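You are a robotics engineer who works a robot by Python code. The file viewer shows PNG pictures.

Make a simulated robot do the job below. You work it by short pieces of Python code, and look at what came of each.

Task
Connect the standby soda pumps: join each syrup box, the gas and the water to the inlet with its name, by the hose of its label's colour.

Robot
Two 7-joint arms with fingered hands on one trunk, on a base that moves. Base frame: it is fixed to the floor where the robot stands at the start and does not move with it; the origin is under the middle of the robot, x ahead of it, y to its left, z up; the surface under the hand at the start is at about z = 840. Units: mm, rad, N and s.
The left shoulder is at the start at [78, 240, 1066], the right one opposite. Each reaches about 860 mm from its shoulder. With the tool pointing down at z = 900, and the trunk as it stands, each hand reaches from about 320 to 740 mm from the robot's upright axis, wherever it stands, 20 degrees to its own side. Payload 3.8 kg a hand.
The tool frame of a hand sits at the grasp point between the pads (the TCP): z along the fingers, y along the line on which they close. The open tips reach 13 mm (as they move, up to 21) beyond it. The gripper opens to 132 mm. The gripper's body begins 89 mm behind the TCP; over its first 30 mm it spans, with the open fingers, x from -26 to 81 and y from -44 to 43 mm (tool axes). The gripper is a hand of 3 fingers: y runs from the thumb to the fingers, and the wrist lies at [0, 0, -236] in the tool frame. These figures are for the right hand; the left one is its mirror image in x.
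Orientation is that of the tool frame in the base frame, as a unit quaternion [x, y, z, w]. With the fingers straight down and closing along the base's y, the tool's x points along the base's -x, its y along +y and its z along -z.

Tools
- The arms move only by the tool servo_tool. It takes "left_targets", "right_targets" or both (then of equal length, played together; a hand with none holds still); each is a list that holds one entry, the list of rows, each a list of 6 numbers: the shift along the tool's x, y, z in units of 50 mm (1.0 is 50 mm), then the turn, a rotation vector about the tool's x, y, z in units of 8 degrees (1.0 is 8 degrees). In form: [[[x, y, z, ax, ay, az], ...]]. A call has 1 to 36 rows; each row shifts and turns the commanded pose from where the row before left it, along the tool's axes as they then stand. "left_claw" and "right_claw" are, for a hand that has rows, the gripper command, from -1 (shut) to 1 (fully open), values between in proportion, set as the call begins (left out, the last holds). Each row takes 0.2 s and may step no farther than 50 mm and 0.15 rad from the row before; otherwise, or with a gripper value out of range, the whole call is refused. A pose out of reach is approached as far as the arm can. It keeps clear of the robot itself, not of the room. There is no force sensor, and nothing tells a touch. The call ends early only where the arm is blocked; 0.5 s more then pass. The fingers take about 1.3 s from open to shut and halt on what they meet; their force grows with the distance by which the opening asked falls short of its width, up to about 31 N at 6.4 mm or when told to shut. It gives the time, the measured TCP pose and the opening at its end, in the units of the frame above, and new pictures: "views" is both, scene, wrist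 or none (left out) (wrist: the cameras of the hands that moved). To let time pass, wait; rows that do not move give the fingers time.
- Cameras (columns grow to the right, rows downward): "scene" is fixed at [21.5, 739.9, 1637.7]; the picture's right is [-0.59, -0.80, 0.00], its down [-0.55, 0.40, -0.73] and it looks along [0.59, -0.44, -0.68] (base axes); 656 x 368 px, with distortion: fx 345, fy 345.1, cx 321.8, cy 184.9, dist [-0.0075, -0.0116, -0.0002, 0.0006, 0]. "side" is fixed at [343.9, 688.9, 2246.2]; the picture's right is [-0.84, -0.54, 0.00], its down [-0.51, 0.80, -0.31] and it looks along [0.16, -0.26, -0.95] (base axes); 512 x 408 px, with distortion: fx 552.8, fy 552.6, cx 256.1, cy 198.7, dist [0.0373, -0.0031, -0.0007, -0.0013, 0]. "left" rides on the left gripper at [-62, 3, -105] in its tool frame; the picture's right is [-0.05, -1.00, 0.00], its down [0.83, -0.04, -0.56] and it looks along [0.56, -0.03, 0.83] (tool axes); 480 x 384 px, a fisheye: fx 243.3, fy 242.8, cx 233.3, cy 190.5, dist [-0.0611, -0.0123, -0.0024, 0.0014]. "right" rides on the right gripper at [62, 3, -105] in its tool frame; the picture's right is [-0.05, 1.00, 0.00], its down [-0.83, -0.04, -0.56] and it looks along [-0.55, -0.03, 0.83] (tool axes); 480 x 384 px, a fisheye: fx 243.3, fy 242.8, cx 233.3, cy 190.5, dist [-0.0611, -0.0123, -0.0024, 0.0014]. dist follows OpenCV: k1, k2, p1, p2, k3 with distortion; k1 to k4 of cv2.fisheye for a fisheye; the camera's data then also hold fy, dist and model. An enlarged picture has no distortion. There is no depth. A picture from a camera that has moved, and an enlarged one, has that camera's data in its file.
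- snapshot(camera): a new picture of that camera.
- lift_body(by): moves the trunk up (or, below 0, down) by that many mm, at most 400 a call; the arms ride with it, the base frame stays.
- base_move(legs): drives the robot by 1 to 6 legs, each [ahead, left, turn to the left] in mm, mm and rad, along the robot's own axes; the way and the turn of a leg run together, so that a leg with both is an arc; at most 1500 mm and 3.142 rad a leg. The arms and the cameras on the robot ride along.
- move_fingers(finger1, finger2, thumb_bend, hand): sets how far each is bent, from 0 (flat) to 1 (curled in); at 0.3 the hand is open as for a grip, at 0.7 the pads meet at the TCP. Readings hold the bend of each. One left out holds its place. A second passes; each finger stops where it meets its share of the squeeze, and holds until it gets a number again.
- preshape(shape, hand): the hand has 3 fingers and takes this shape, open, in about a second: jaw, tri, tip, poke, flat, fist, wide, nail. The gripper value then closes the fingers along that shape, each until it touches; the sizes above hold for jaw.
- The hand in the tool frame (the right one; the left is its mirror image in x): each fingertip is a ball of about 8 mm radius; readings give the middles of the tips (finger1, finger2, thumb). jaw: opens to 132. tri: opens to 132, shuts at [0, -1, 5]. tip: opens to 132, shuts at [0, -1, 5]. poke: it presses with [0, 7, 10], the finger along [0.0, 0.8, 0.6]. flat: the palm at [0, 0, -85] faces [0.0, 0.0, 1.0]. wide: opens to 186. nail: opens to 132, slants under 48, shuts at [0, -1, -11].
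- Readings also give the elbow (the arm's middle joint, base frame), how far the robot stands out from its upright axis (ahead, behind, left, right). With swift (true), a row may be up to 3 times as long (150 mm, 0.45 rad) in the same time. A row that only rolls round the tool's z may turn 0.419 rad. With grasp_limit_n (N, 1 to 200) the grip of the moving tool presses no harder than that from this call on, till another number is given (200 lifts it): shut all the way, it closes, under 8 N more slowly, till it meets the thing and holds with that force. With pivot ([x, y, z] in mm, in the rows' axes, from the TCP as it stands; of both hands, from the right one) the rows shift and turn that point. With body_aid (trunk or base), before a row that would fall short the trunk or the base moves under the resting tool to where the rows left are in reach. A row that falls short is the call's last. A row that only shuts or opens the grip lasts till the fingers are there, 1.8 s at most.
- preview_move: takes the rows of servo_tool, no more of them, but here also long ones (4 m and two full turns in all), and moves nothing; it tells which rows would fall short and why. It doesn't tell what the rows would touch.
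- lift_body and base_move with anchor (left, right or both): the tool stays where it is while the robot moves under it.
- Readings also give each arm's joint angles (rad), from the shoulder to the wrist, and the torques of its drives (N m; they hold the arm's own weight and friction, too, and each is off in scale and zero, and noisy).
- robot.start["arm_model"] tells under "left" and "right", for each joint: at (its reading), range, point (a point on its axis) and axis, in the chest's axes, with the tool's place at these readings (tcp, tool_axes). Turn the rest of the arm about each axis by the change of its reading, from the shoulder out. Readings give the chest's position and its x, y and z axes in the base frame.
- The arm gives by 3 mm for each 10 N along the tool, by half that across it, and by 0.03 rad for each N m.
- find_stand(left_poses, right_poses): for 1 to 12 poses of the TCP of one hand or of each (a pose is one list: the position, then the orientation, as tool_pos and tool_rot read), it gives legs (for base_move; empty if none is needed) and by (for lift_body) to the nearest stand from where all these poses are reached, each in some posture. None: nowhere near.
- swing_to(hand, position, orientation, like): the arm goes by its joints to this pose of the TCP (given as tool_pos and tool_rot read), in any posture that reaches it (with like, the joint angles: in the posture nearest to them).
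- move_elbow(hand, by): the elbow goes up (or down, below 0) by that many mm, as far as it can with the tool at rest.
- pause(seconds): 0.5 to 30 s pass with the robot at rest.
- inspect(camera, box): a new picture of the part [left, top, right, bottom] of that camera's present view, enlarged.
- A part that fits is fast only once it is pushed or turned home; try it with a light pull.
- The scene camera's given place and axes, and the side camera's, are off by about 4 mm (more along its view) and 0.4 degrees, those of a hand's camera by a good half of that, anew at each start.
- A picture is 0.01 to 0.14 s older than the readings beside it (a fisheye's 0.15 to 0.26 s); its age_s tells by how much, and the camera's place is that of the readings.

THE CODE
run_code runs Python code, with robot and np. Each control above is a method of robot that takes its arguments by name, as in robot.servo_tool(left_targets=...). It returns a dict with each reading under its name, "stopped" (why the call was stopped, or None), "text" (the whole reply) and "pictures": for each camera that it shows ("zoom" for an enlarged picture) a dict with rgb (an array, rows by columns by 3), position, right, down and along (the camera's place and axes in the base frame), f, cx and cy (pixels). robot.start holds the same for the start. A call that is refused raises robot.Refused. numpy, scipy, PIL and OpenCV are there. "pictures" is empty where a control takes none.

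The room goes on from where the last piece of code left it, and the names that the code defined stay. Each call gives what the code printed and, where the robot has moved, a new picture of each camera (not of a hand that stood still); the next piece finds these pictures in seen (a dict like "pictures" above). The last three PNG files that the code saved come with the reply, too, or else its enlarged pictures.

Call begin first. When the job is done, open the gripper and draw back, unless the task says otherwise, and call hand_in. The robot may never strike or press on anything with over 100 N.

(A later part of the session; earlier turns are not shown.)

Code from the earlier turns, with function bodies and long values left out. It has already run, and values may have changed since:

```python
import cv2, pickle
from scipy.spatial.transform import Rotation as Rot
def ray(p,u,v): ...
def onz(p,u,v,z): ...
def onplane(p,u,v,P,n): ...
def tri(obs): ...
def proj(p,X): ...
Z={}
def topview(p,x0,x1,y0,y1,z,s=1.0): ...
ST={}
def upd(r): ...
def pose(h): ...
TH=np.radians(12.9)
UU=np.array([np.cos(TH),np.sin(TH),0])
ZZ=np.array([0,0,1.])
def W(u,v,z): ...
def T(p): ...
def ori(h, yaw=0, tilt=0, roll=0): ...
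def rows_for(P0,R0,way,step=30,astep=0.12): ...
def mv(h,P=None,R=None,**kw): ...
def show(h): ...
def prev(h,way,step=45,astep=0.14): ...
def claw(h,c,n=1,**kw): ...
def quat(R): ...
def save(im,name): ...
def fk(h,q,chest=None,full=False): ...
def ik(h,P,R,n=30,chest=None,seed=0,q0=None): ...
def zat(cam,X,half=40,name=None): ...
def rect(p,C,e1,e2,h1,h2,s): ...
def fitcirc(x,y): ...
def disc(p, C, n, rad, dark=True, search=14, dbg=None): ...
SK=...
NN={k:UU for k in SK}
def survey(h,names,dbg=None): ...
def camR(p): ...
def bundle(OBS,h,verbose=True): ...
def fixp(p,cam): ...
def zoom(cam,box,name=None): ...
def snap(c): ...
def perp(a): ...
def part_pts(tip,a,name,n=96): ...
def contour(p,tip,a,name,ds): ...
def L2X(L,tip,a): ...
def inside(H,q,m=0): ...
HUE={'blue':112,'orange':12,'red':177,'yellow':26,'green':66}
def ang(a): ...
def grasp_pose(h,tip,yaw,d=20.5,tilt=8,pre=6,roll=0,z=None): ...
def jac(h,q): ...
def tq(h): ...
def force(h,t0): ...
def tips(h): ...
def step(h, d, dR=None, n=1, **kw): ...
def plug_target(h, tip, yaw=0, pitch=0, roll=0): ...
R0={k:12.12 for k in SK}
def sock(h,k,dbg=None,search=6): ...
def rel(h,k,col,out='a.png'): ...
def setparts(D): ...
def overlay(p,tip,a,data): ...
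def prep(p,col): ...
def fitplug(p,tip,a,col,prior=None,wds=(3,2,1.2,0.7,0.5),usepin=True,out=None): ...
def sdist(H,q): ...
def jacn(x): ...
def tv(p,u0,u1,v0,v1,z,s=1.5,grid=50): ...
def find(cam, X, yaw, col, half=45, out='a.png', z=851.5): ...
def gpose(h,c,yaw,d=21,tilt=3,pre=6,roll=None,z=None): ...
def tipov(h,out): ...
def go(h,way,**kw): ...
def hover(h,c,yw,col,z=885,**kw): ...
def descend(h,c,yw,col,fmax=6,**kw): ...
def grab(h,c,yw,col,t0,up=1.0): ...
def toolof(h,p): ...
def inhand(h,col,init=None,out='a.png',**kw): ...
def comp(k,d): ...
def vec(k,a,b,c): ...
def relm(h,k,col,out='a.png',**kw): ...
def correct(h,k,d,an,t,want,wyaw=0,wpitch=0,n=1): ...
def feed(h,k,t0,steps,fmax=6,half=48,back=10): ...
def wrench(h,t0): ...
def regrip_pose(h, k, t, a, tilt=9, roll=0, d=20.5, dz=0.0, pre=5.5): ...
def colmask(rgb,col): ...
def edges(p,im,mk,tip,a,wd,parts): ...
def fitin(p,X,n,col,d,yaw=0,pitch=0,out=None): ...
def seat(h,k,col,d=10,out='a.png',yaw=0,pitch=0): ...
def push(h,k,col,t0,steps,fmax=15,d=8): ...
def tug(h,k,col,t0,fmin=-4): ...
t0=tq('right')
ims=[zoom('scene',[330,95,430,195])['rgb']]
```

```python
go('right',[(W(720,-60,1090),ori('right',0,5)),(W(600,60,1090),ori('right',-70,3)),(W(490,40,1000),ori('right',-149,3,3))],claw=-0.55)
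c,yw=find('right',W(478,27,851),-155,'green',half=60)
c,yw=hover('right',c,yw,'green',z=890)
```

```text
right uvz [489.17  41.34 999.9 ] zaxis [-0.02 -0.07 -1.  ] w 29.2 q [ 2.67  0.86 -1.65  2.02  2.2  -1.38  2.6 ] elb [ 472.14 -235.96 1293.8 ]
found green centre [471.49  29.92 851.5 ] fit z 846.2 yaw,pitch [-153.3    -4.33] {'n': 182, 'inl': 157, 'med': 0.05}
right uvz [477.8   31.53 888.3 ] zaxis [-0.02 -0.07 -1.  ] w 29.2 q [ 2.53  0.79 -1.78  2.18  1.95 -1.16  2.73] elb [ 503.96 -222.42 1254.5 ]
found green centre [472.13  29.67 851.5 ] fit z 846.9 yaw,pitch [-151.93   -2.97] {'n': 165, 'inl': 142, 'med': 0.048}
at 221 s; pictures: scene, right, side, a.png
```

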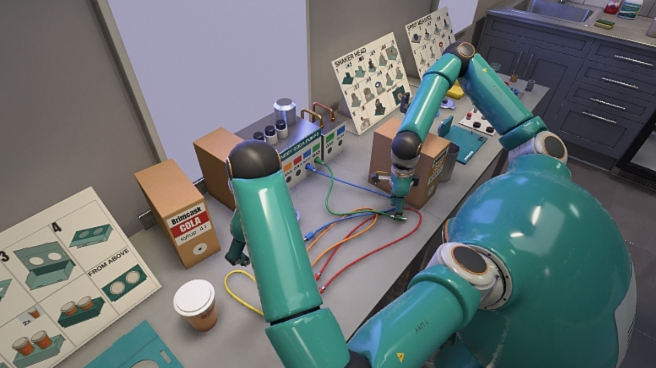

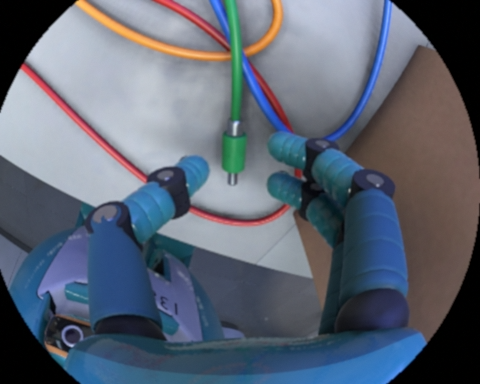

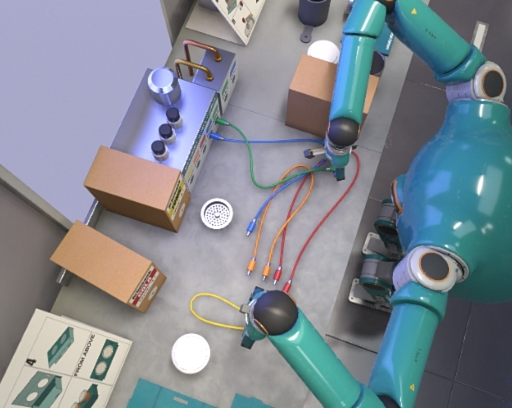

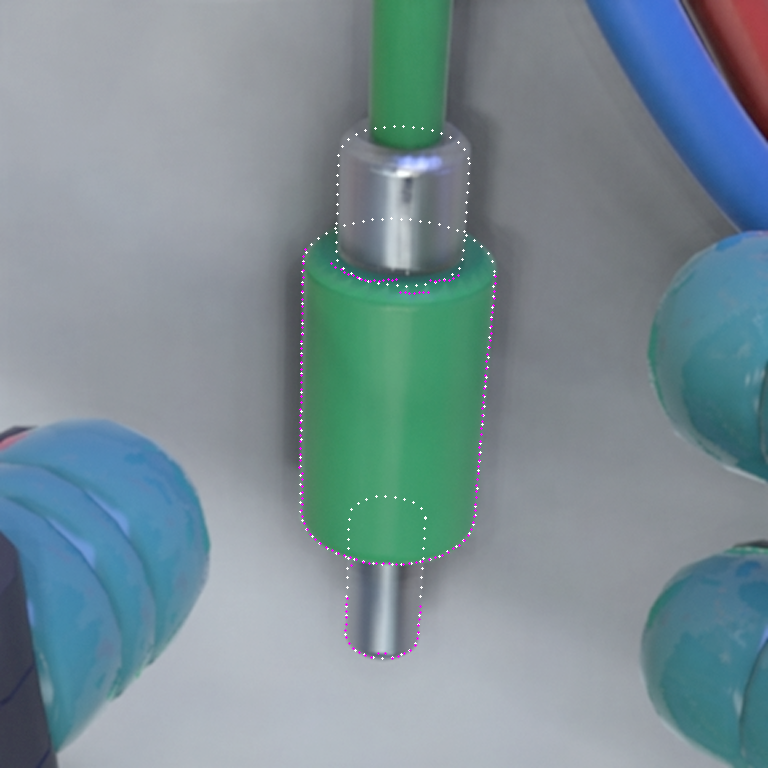

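```python
claw('right',-0.65,2)
c,yw,t0=descend('right',c,yw,'green',fmax=4,tilt=4)
```

```text
found green centre [475.53  23.49 851.5 ] fit z 849.0 yaw,pitch [-152.14   -4.54] {'n': 165, 'inl': 119, 'med': 0.047}
[481.36  26.92 857.7 ] [853.29 854.2  852.61] [-0.46 -2.58 -0.76]
[480.85  25.6  857.8 ] [853.3  854.3  852.71] [-0.45 -1.6  -1.59]
[480.97  25.67 857.7 ] [853.14 854.11 852.69] [ 0.21 -1.17 -3.86]
[481.21  25.82 856.5 ] [851.88 852.82 851.56] [-0.39 -0.78 -4.74]
found green centre [474.17  19.46 851.5 ] fit z 848.4 yaw,pitch [-156.23   -6.87] {'n': 160, 'inl': 124, 'med': 0.06}
tips rel. body centre (along,left,up) [[-23.7, 15.2, 0.4], [-0.8, 18.8, 1.3], [-5.9, -23.0, 0.1]]
at 227 s; pictures: scene, right, side, a.png
```

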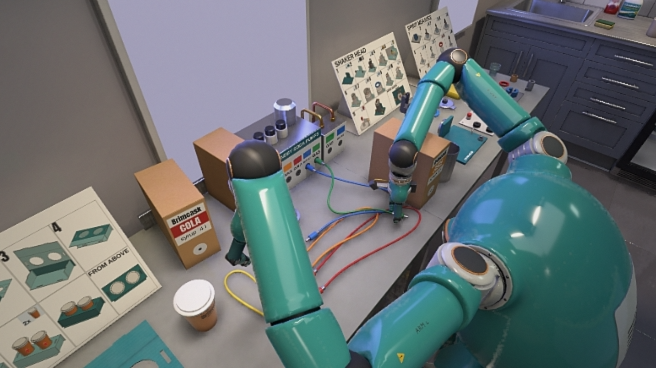

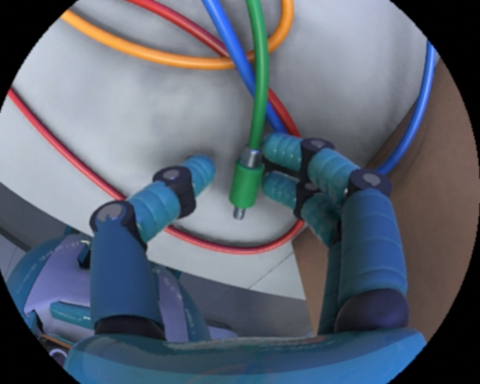

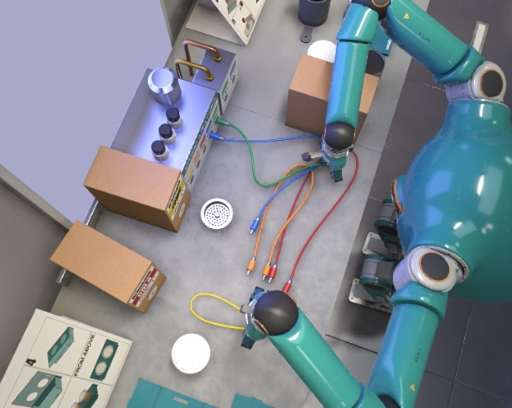

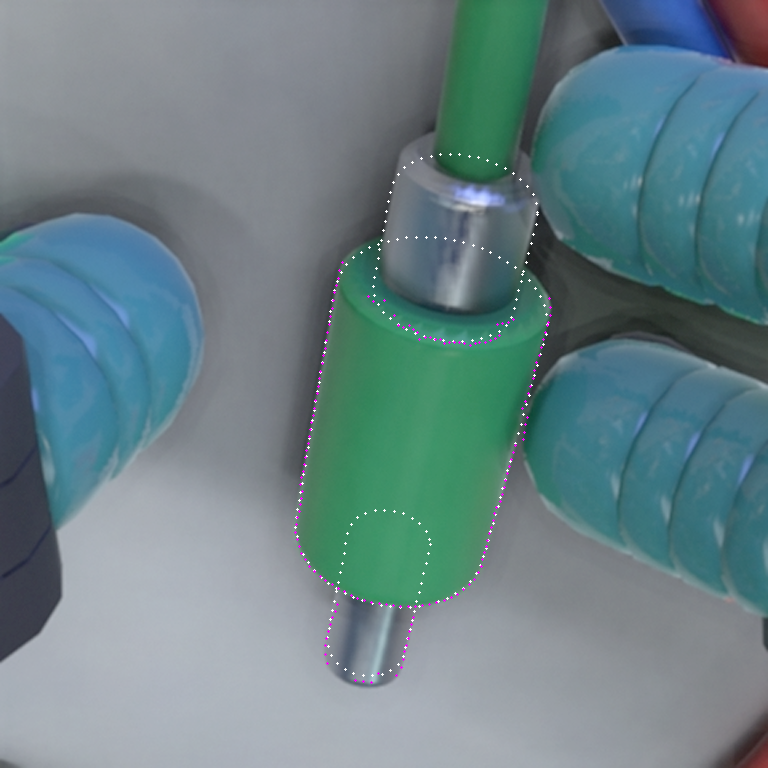

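```python
HUE['green']=71
step('right',[0,0,2])
a=Rot.from_euler('z',TH+np.radians(yw)).apply([1,0,0]); e=np.cross(ZZ,a)
step('right',3.0*a+2.0*e,np.radians(-3)*ZZ)
step('right',[0,0,-2.5]); print(force('right',t0),tips('right')[:,2])
c,yw=find('right',c,yw,'green',half=52,out='c.png',z=850)
a=Rot.from_euler('z',TH+np.radians(yw)).apply([1,0,0]); e=np.cross(ZZ,a); tp=tips('right')-c
print('tips rel. body centre (along,left,up)',np.round(np.stack([tp@a,tp@e,tp[:,2]],1),1).tolist())
```

```text
[-2.45 -2.01 -5.98] [850.88 852.3  850.81]
found green centre [474.74  17.4  850.  ] fit z 848.4 yaw,pitch [-157.37   -2.87] {'n': 185, 'inl': 162, 'med': 0.019}
tips rel. body centre (along,left,up) [[-21.9, 12.8, 0.9], [1.5, 17.3, 2.3], [-4.9, -24.4, 0.8]]
at 228 s; pictures: scene, side, c.png
```

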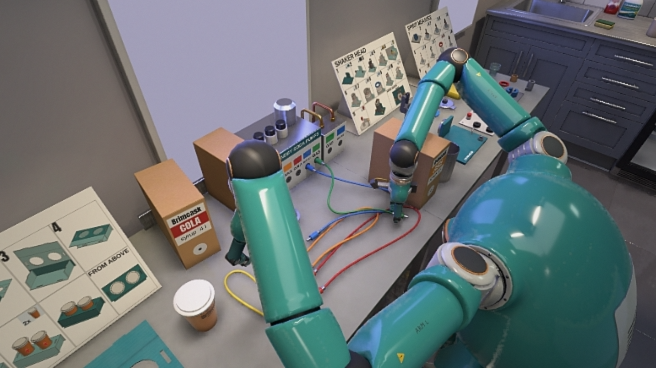

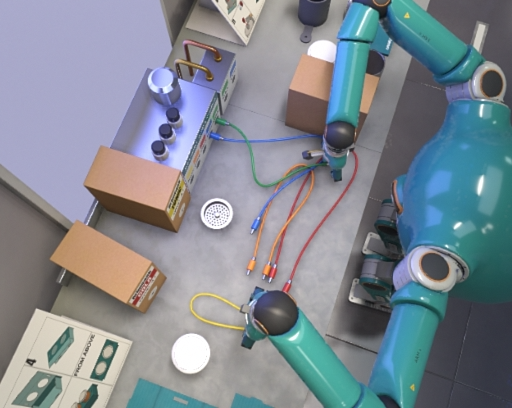

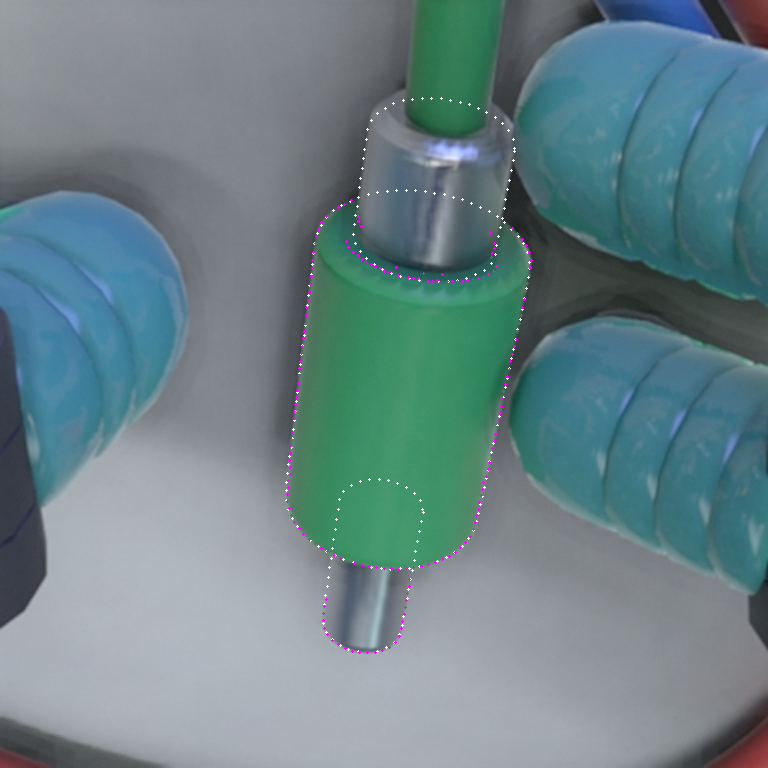

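```python
step('right',2.0*a)
grab('right',c,yw,'green',t0,up=0.0)
```

```text
w 11.3 [-4.46  0.22 -6.44]
tip tool [-34.83  -5.81   9.09] yaw,pitch tool [-10.48   5.49] | world [446.63   6.95 848.6 ] [-159.37   -2.52] {'n': 147, 'inl': 113, 'med': 0.053} w 11.3
tip tool [-35.53  -5.58   9.16] yaw,pitch tool [-9.65  3.76] | world [445.92   8.36 870.54] [-158.71   -0.36] {'n': 146, 'inl': 118, 'med': 0.043} w 11.0
w 11.0
at 231 s; pictures: scene, right, side, b.png, a.png
```

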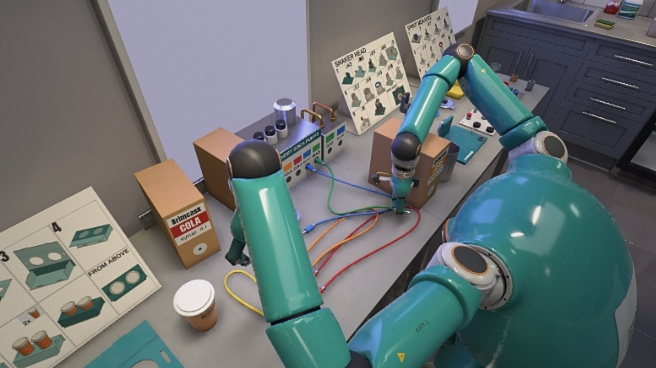

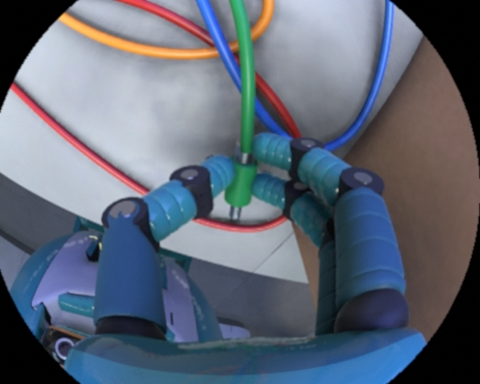

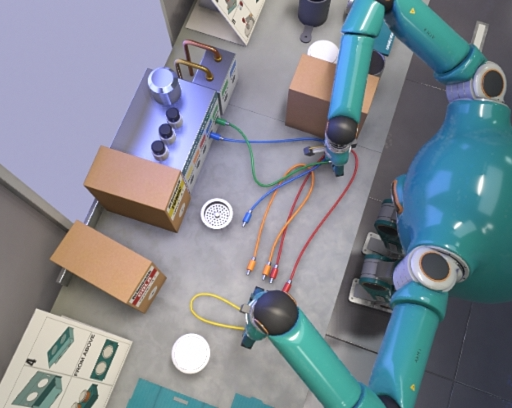

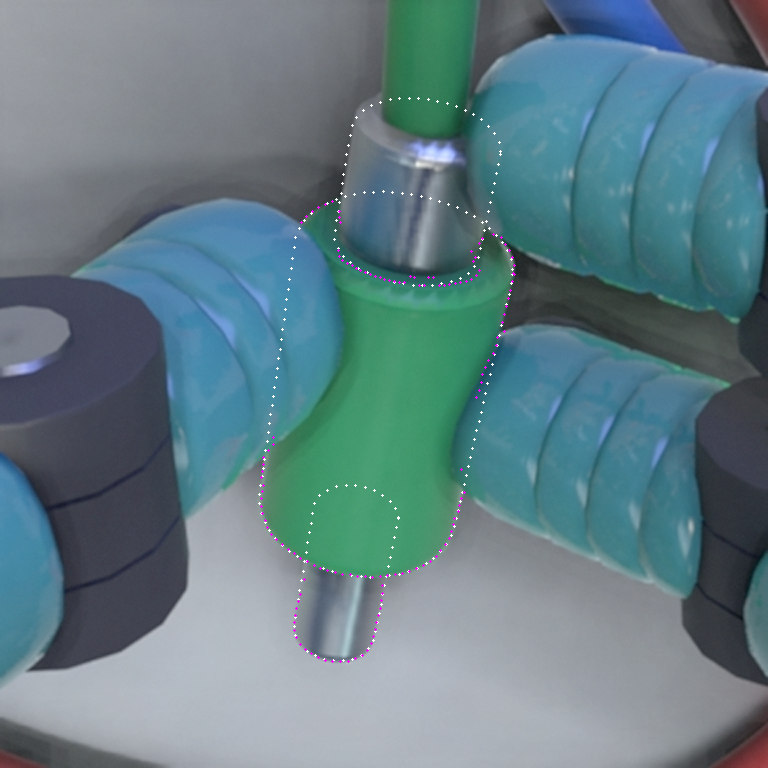

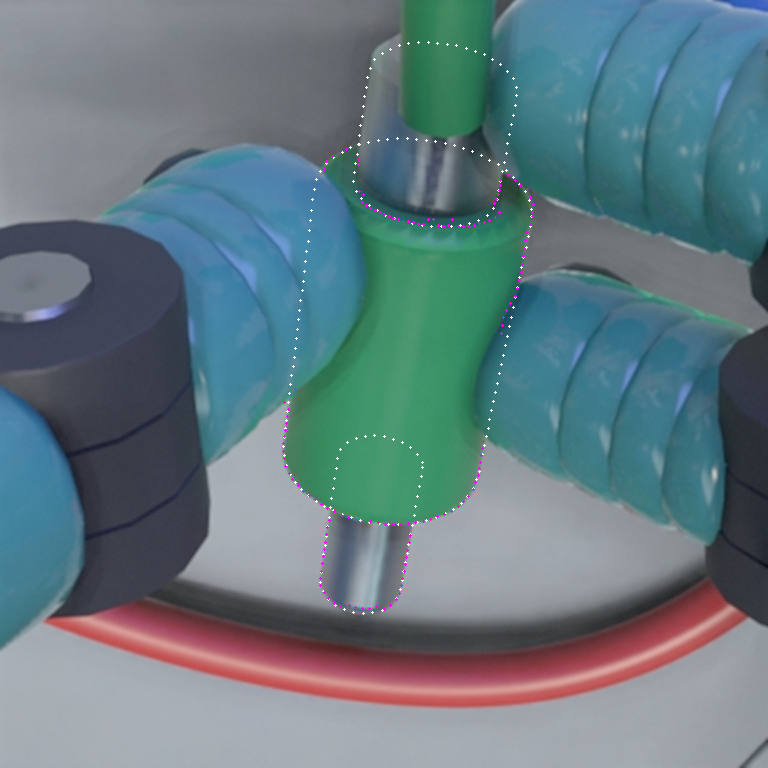

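```python
way=[plug_target('right',W(480,25,925),-155),plug_target('right',W(570,20,960),-110),plug_target('right',W(690,10,970),-45),plug_target('right',W(775,0,965),-10),plug_target('right',W(790,-45,925),0),plug_target('right',SK['sgas']+W(-9,0,1),0,1.5)]
go('right',way,step=18,astep=0.11)
t0=tq('right')
d,an,t,X,f=relm('right','sgas','green')
```

```text
right uvz [768.55 -58.45 893.9 ] zaxis [ 0.09 -0.   -1.  ] w 10.5 q [ 2.09  0.84 -1.46  1.26  1.69 -1.47 -0.87] elb [ 533.3  -266.79 1137.  ]
tip tool [-36.35  -5.33   9.22] yaw,pitch tool [-9.05 -0.03] | world [806.06 -57.69 886.56] [0.52 5.12] {'n': 131, 'inl': 94, 'med': 0.07} w 10.5
  socket sgas [812.2  -56.82 889.14] r 12.27 n 107 | tip-socket [-6.14 -0.87 -2.57] yaw,pitch [0.52 5.12]
at 239 s; pictures: scene, right, side, a.png
```

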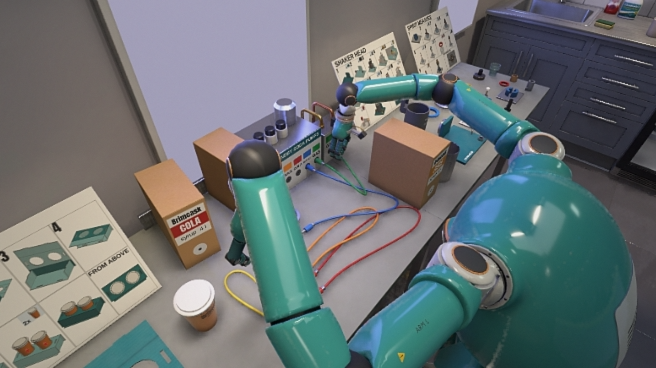

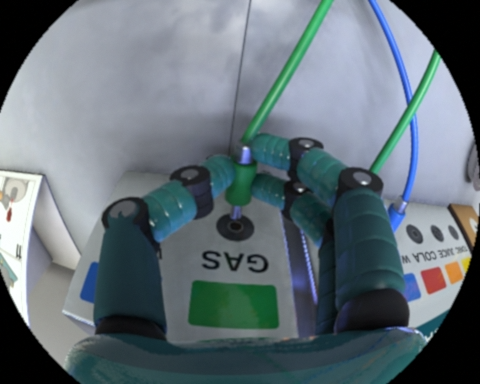

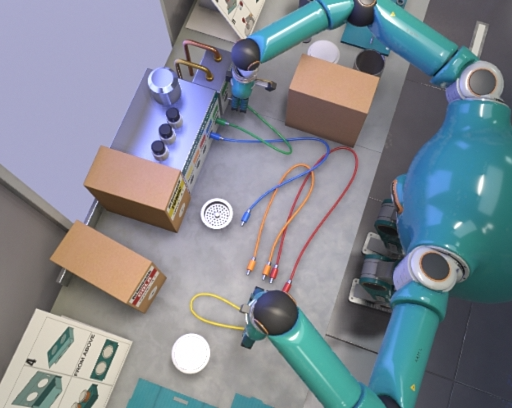

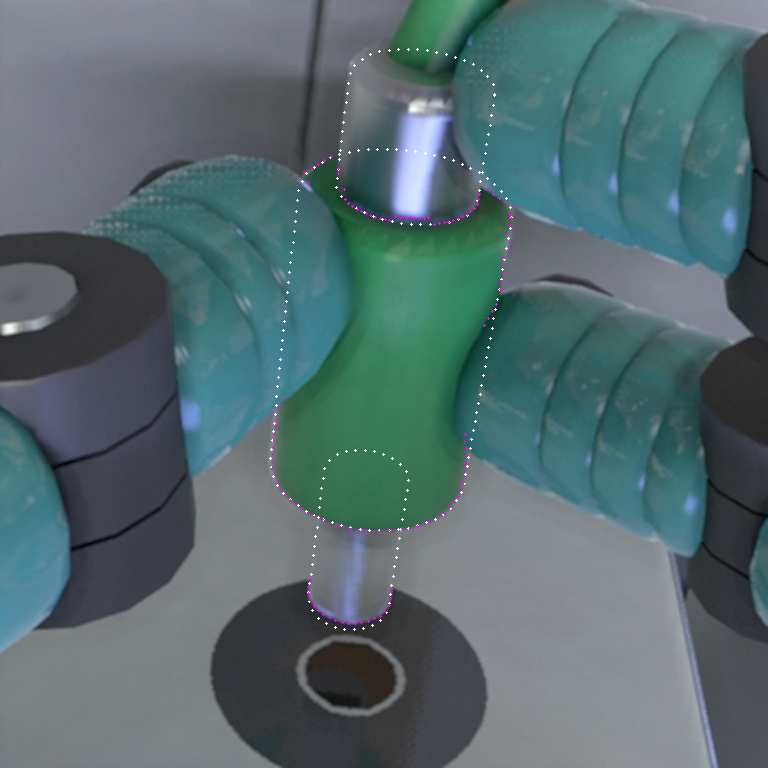

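```python
def look(h,k,col):
    r=relm(h,k,col,out='b.png'); save(cv2.resize((255*(Z['sk']['rgb']/255.)**0.7).astype(np.uint8),None,fx=1.5,fy=1.5),'a.png'); return r
correct('right','sgas',d,an,t,(-3.0,0,-0.3),0,4.0)
d,an,t,X,f=look('right','sgas','green')
```

```text
tip tool [-36.46  -5.51  10.47] yaw,pitch tool [-8.65  0.77] | world [808.31 -56.75 889.38] [0.46 3.66] {'n': 147, 'inl': 111, 'med': 0.074} w 9.8
  socket sgas [812.14 -57.27 890.97] r 12.28 n 108 | tip-socket [-3.83  0.52 -1.59] yaw,pitch [0.46 3.66]
at 240 s; pictures: scene, right, side, b.png, a.png
```

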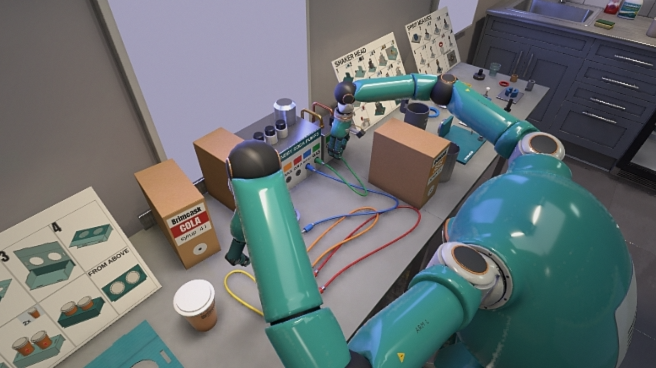

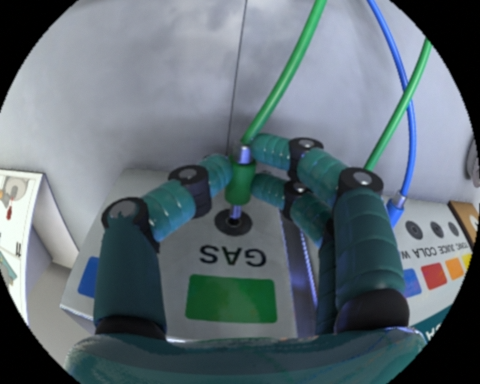

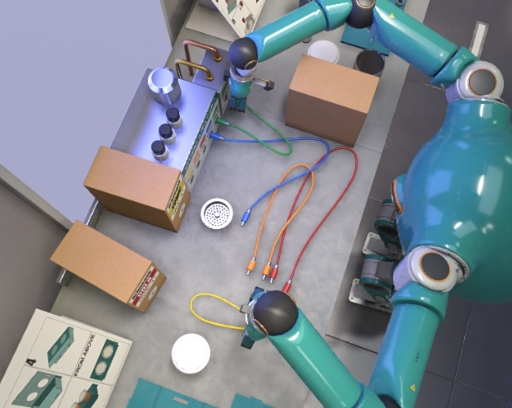

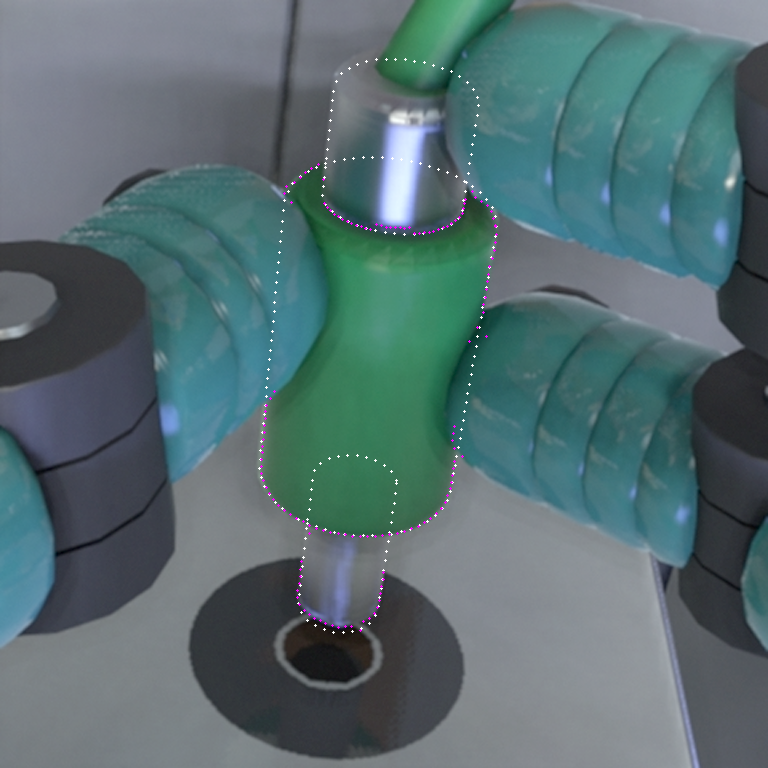

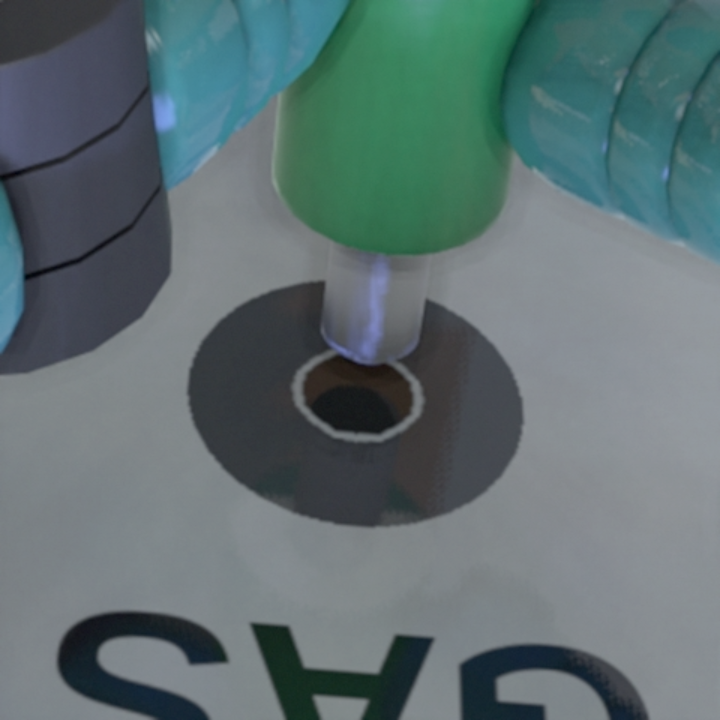

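```python
SK['sgas']=W(812.3,-57,890)
t0=tq('right')
F=feed('right','sgas',t0,[(2.3,-0.3,2.2),(3,0,0),(2.5,0,0),(2.5,0,0)],fmax=4)
```

```text
[774.44 -58.26 897.9 ] F [-0.46  0.18  0.52] w 9.9
[775.96 -56.56 898.8 ] F [ 0.35 -0.04 -0.08] w 9.9
[777.88 -55.77 899.5 ] F [2.01 0.08 0.93] w 9.9
[781.94 -55.98 900.7 ] F [ 0.7  -0.96 -1.25] w 8.6
at 242 s; pictures: scene, right, side, b.png
```

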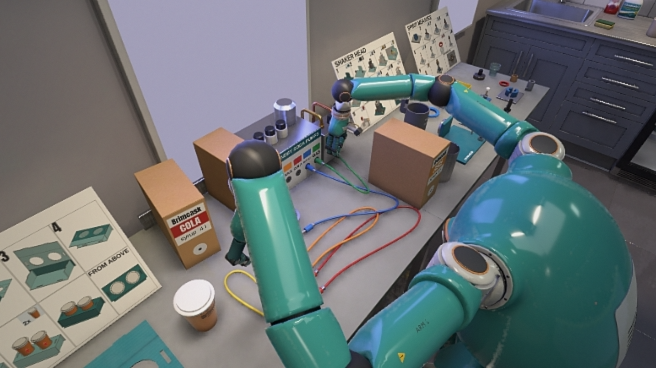

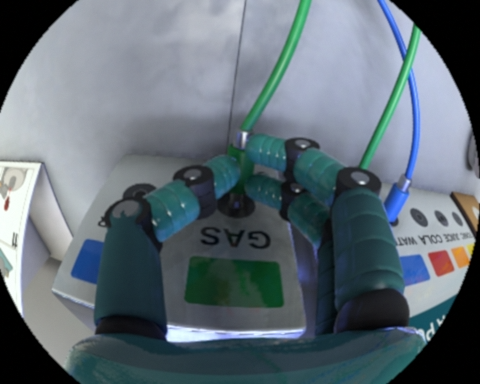

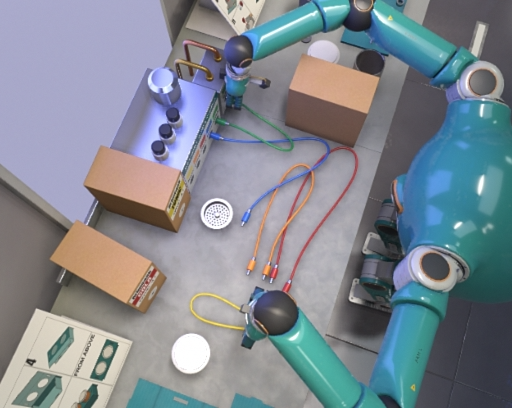

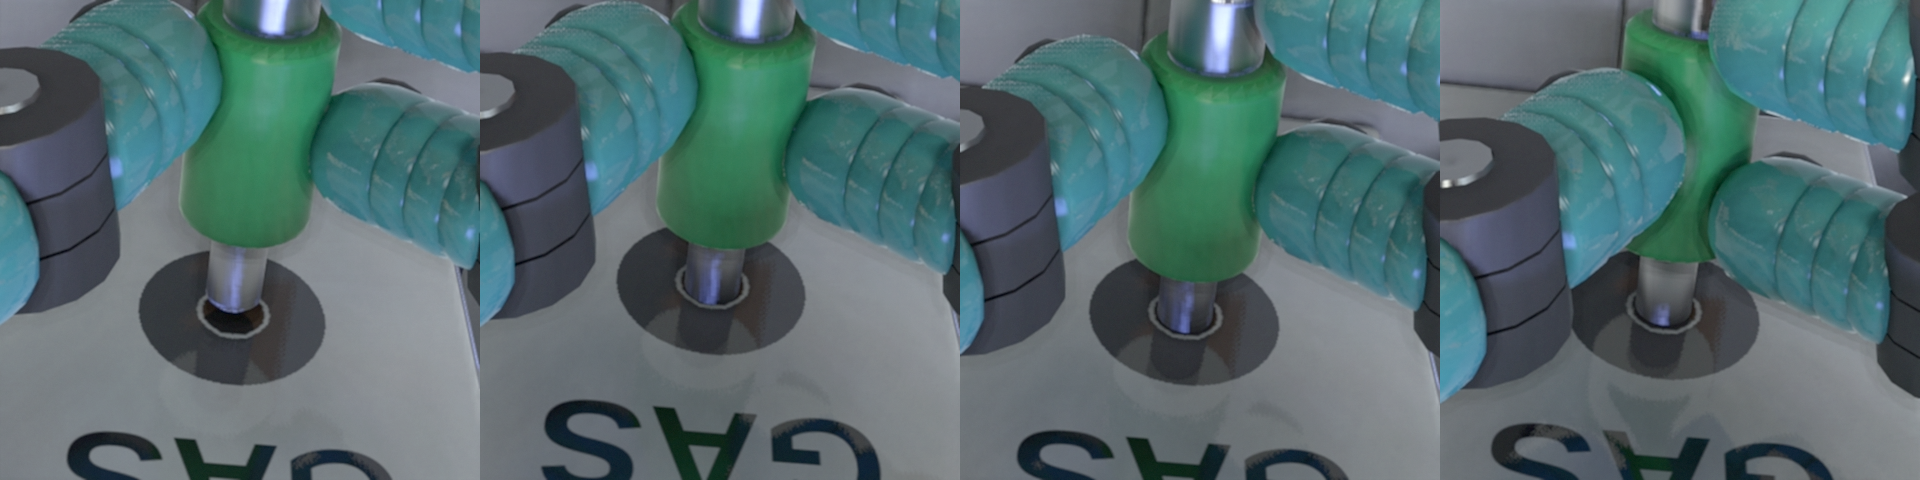

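```python
print(ST['clock'], ST['right_fingertips'], ST['right_gripper_width'])
t,a,X=seat('right','sgas','green',2,pitch=12)
save(zoom('scene',[315,130,365,175])['rgb'],'b.png')
save(cv2.resize(zat('right',SK['sgas']-40*UU,100)['rgb'],None,fx=1.5,fy=1.5),'c.png')
```

```text
242.1 [[12.1, 11.0, 3.8], [-12.0, 11.2, 4.0], [0.2, -8.0, 2.8]] 8.6
seat sgas X [813.21 -57.41 890.57] (12.09, 70) DEPTH,yaw,pitch,off [ 3.16  0.53 12.05 -0.04  0.08] {'n': 66, 'inl': 53}
   fingertips rel. body centre (in,left,up) [[-20.1, 9.2, 10.0], [3.6, 13.2, 11.6], [-5.5, -7.7, 12.2]]
at 242 s; pictures: a.png, b.png, c.png
```

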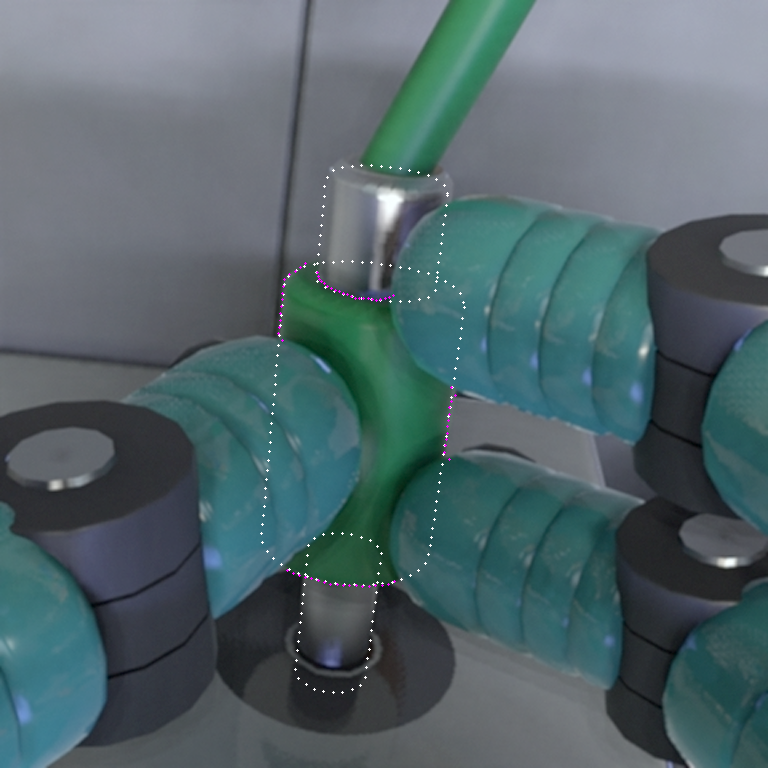

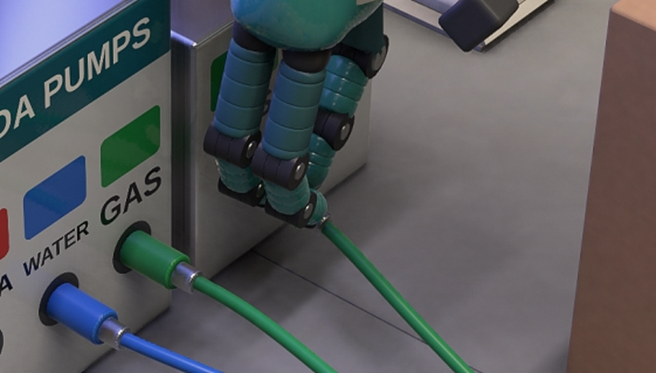

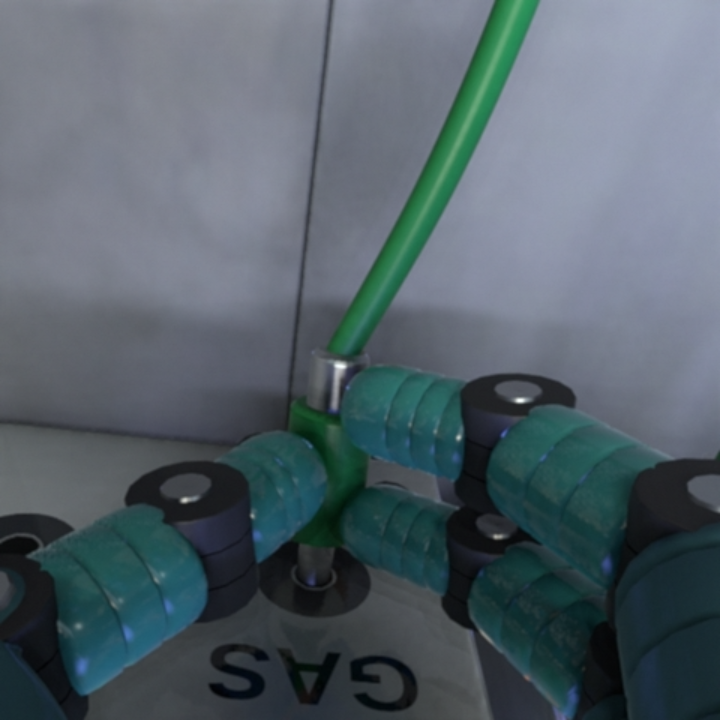

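```python
claw('right',-0.64,2)
t,a,X=seat('right','sgas','green',3,pitch=12)
```

```text
seat sgas X [812.99 -55.84 890.02] (12.11, 104) DEPTH,yaw,pitch,off [ 3.    0.21 10.84 -0.15  0.03] {'n': 154, 'inl': 125}
   fingertips rel. body centre (in,left,up) [[-20.7, 16.2, 7.3], [3.4, 21.5, 9.8], [-2.5, -20.0, 10.2]]
at 244 s; pictures: scene, right, side, a.png
```

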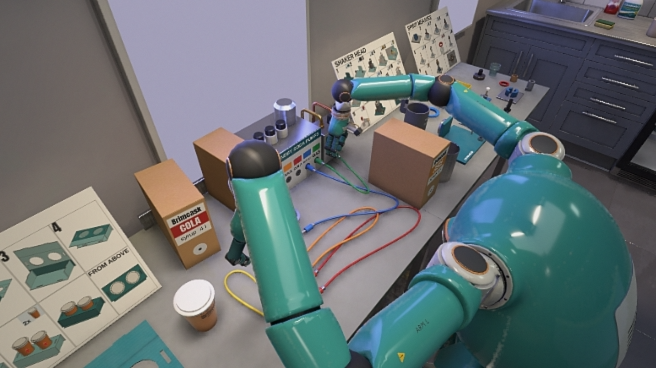

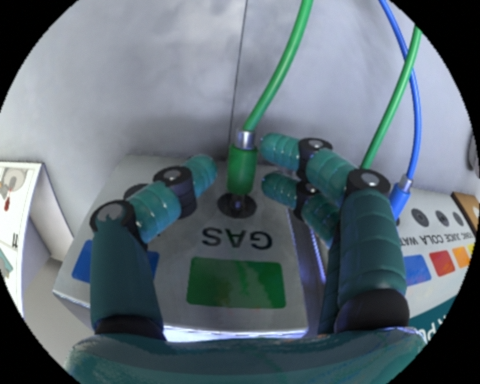

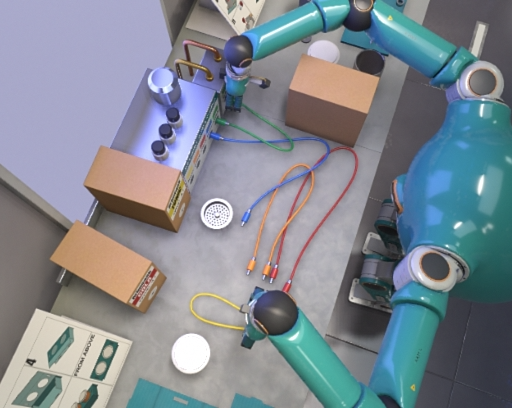

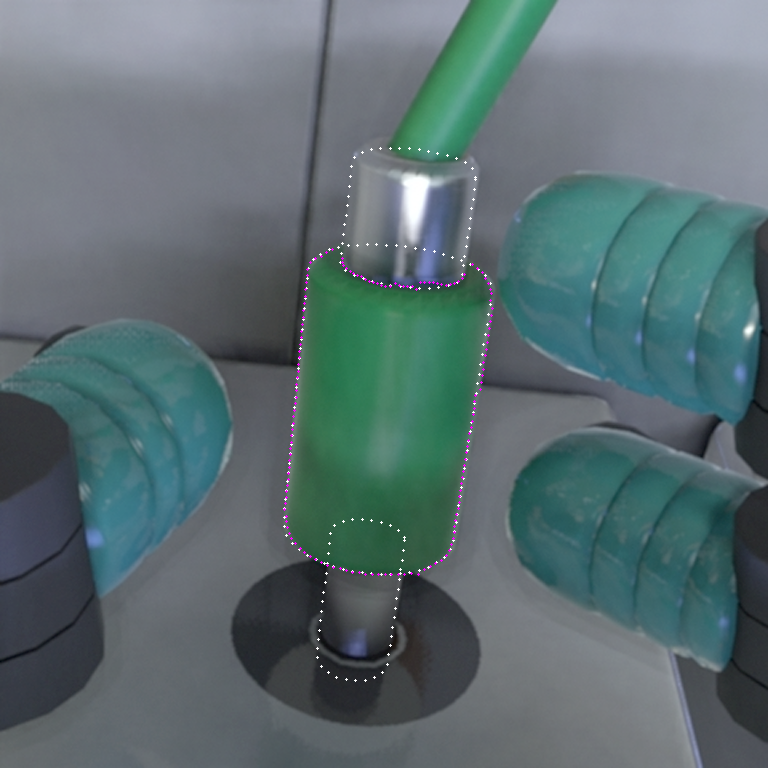

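```python
regrip_pose('right','sgas',t,a,tilt=16,roll=1,d=20.5,dz=-0.5,pre=6)
t,a,X=seat('right','sgas','green',3,pitch=11)
```

```text
regrip move [ -2.54   1.34 -11.26] [  3.23 -11.27  -2.85]
seat sgas X [811.54 -57.11 889.92] (12.28, 91) DEPTH,yaw,pitch,off [ 3.41  0.25 11.41  0.03 -0.1 ] {'n': 159, 'inl': 143}
   fingertips rel. body centre (in,left,up) [[-19.7, 19.1, -6.3], [3.1, 22.2, 1.2], [-3.7, -19.8, -2.9]]
at 245 s; pictures: scene, right, side, a.png
```

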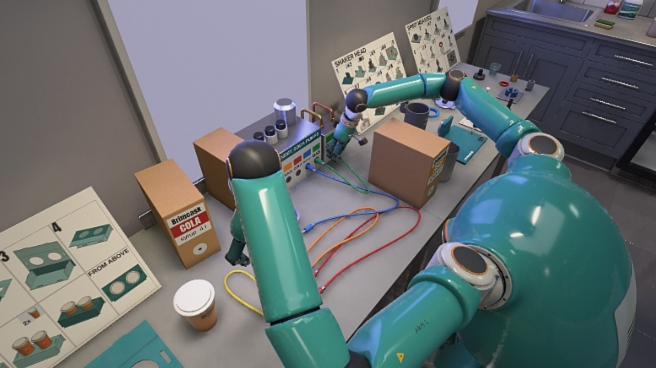

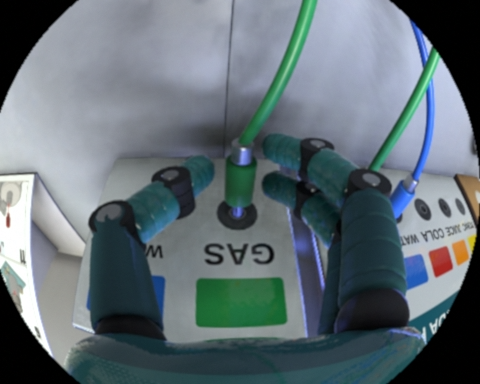

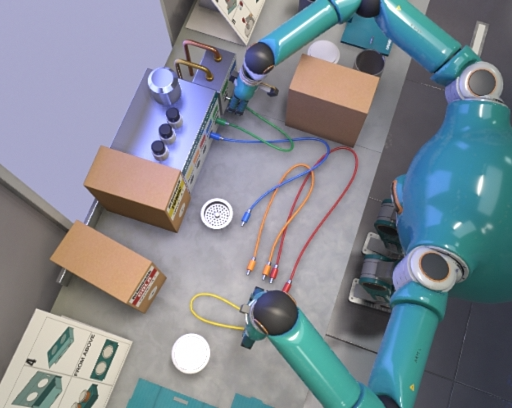

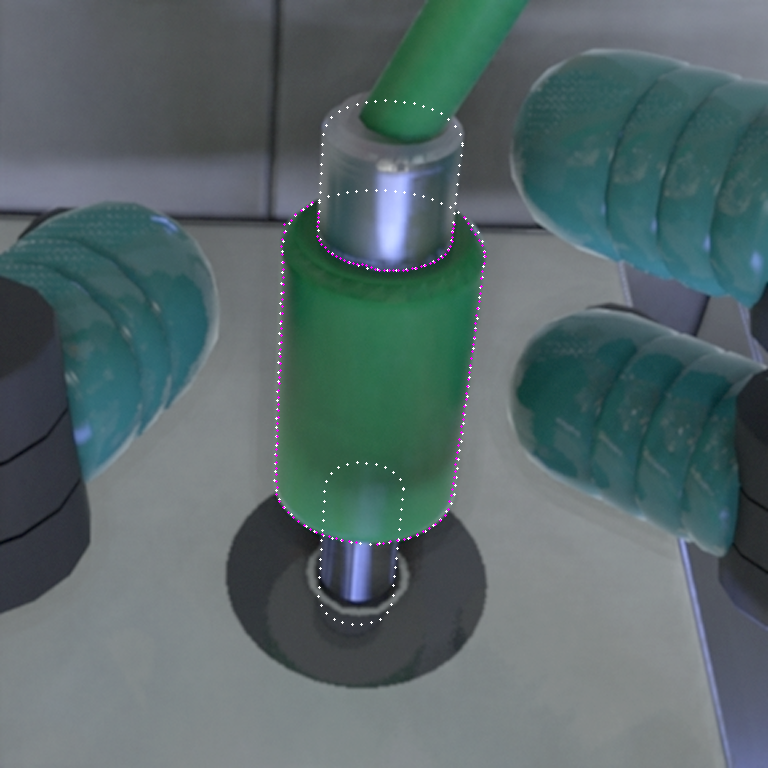

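```python
t0=tq('right')
claw('right',-1,3); print(force('right',t0),ST['right_gripper_width'])
t,a,X=seat('right','sgas','green',3,pitch=10,out='b.png')
def level(h,k,t,a,X,wp=2.0,wy=0,fwd=1.0,n=3):
    an=ang(a)-[ang(NN[k])[0],0]; e=np.cross(ZZ,NN[k]); rv=np.radians(wy-an[0])*ZZ-np.radians(wp-an[1])*e
    P=toolof(h,Z['q'])[0]; dP=Rot.from_rotvec(rv).apply(P-X)-(P-X)+fwd*NN[k]; print('level',comp(k,dP),an)
    step(h,dP,rv,n=n)
level('right','sgas',t,a,X,wp=2.5); print(force('right',t0))
t,a,X=seat('right','sgas','green',4,pitch=3)
```

```text
[ 1.13  0.93 -0.63] 10.4
seat sgas X [812.12 -57.84 888.94] (12.22, 90) DEPTH,yaw,pitch,off [3.22 0.12 9.06 0.01 0.  ] {'n': 134, 'inl': 105}
   fingertips rel. body centre (in,left,up) [[-18.8, 10.2, -5.3], [3.9, 15.7, -0.1], [-4.9, -10.6, -2.6]]
level [0.94 0.07 3.56] [0.12 9.06]
[ 1.2   1.85 -0.11]
seat sgas X [811.92 -56.66 890.89] (12.24, 90) DEPTH,yaw,pitch,off [ 3.26 -0.79  1.13  0.03  0.03] {'n': 132, 'inl': 102}
   fingertips rel. body centre (in,left,up) [[-18.7, 10.0, -4.3], [4.4, 15.4, -1.6], [-4.7, -10.8, -3.2]]
at 247 s; pictures: scene, right, side, b.png, a.png
```

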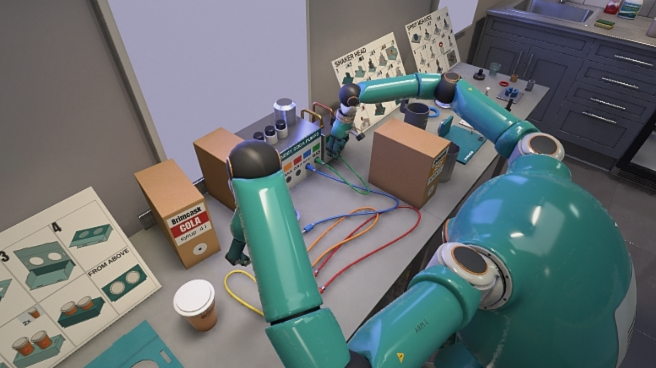

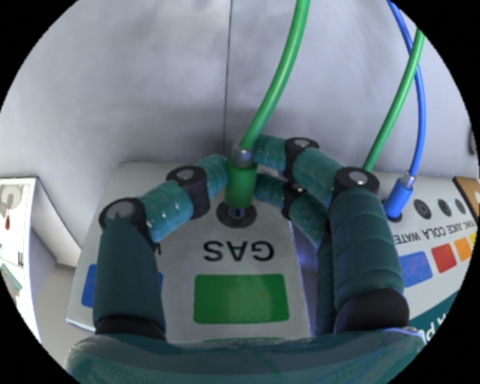

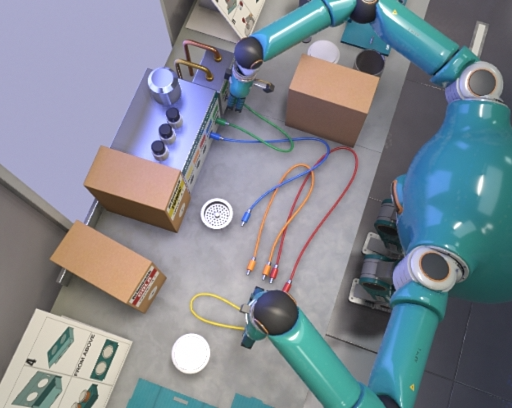

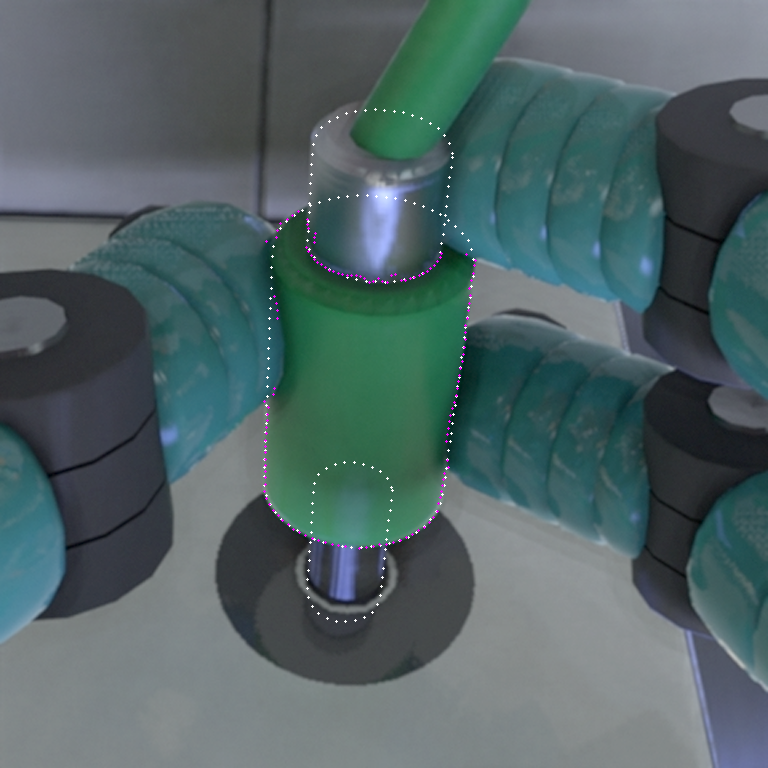

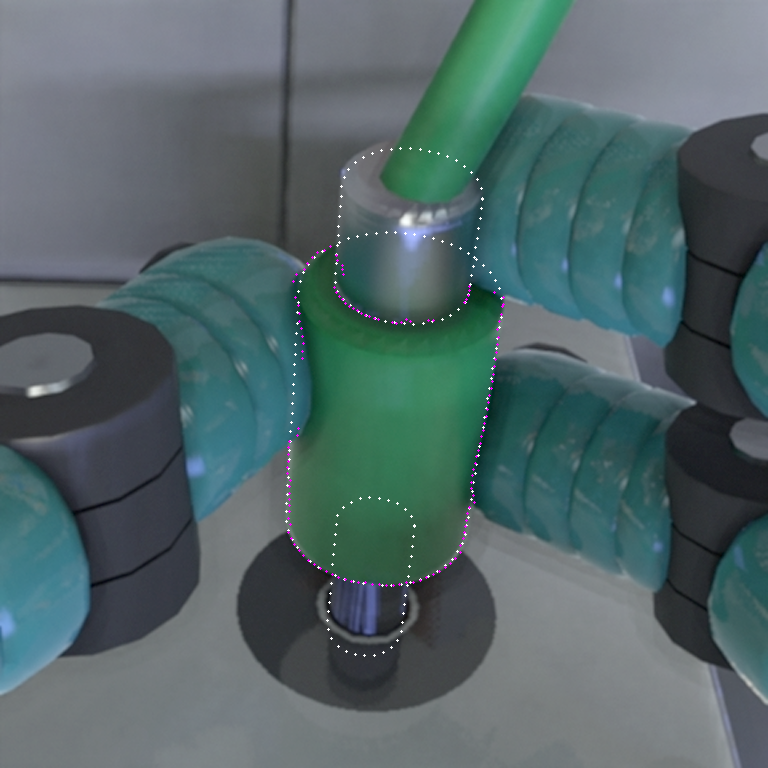

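```python
def home(h,k,col,t0,d,fmax=18,nmax=12,ds=2.2):
    F=comp(k,W(*force(h,t0)))
    for i in range(nmax):
        cy=float(np.clip(-0.15*F[1],-0.5,0.5)) if abs(F[1])>1.5 else 0
        cz=float(np.clip(-0.15*(F[2]-0.15*F[0]),-0.5,0.5)) if abs(F[2]-0.15*F[0])>1.5 else 0
        step(h,vec(k,ds if F[0]<12 else 1.3,cy,cz)); F=comp(k,W(*force(h,t0))); print(T(pose(h)[0]),'F',F,'w',ST[h+'_gripper_width'])
        if F[0]>fmax: break
    return seat(h,k,col,d)
t,a,X=home('right','sgas','green',t0,12,nmax=10)
```

```text
[782.61 -55.72 892.1 ] F [ 4.4   2.52 -0.38] w 10.8
[784.65 -55.78 890.5 ] F [ 3.8   2.35 -0.5 ] w 10.8
[786.27 -56.77 890.5 ] F [ 5.7   1.98 -1.08] w 10.8
[787.06 -56.02 890.8 ] F [ 8.52  1.88 -0.5 ] w 10.8
[786.94 -56.1  890.9 ] F [11.92  1.66  0.43] w 10.8
[791.73 -55.35 891.3 ] F [10.71  1.7  -0.34] w 10.8
[791.35 -56.08 890.7 ] F [12.35  1.27  1.42] w 10.8
[791.55 -56.13 890.7 ] F [15.46  0.83  1.2 ] w 10.8
[791.67 -56.05 890.6 ] F [18.23  1.97  0.71] w 10.8
seat sgas X [812.16 -56.74 890.03] (12.22, 69) DEPTH,yaw,pitch,off [14.34 -0.6   1.21  0.04  0.07] {'n': 141, 'inl': 108}
   fingertips rel. body centre (in,left,up) [[-19.4, 11.3, -3.3], [4.4, 15.2, -1.1], [-4.6, -11.1, -2.5]]
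at 251 s; pictures: scene, right, side, a.png
```

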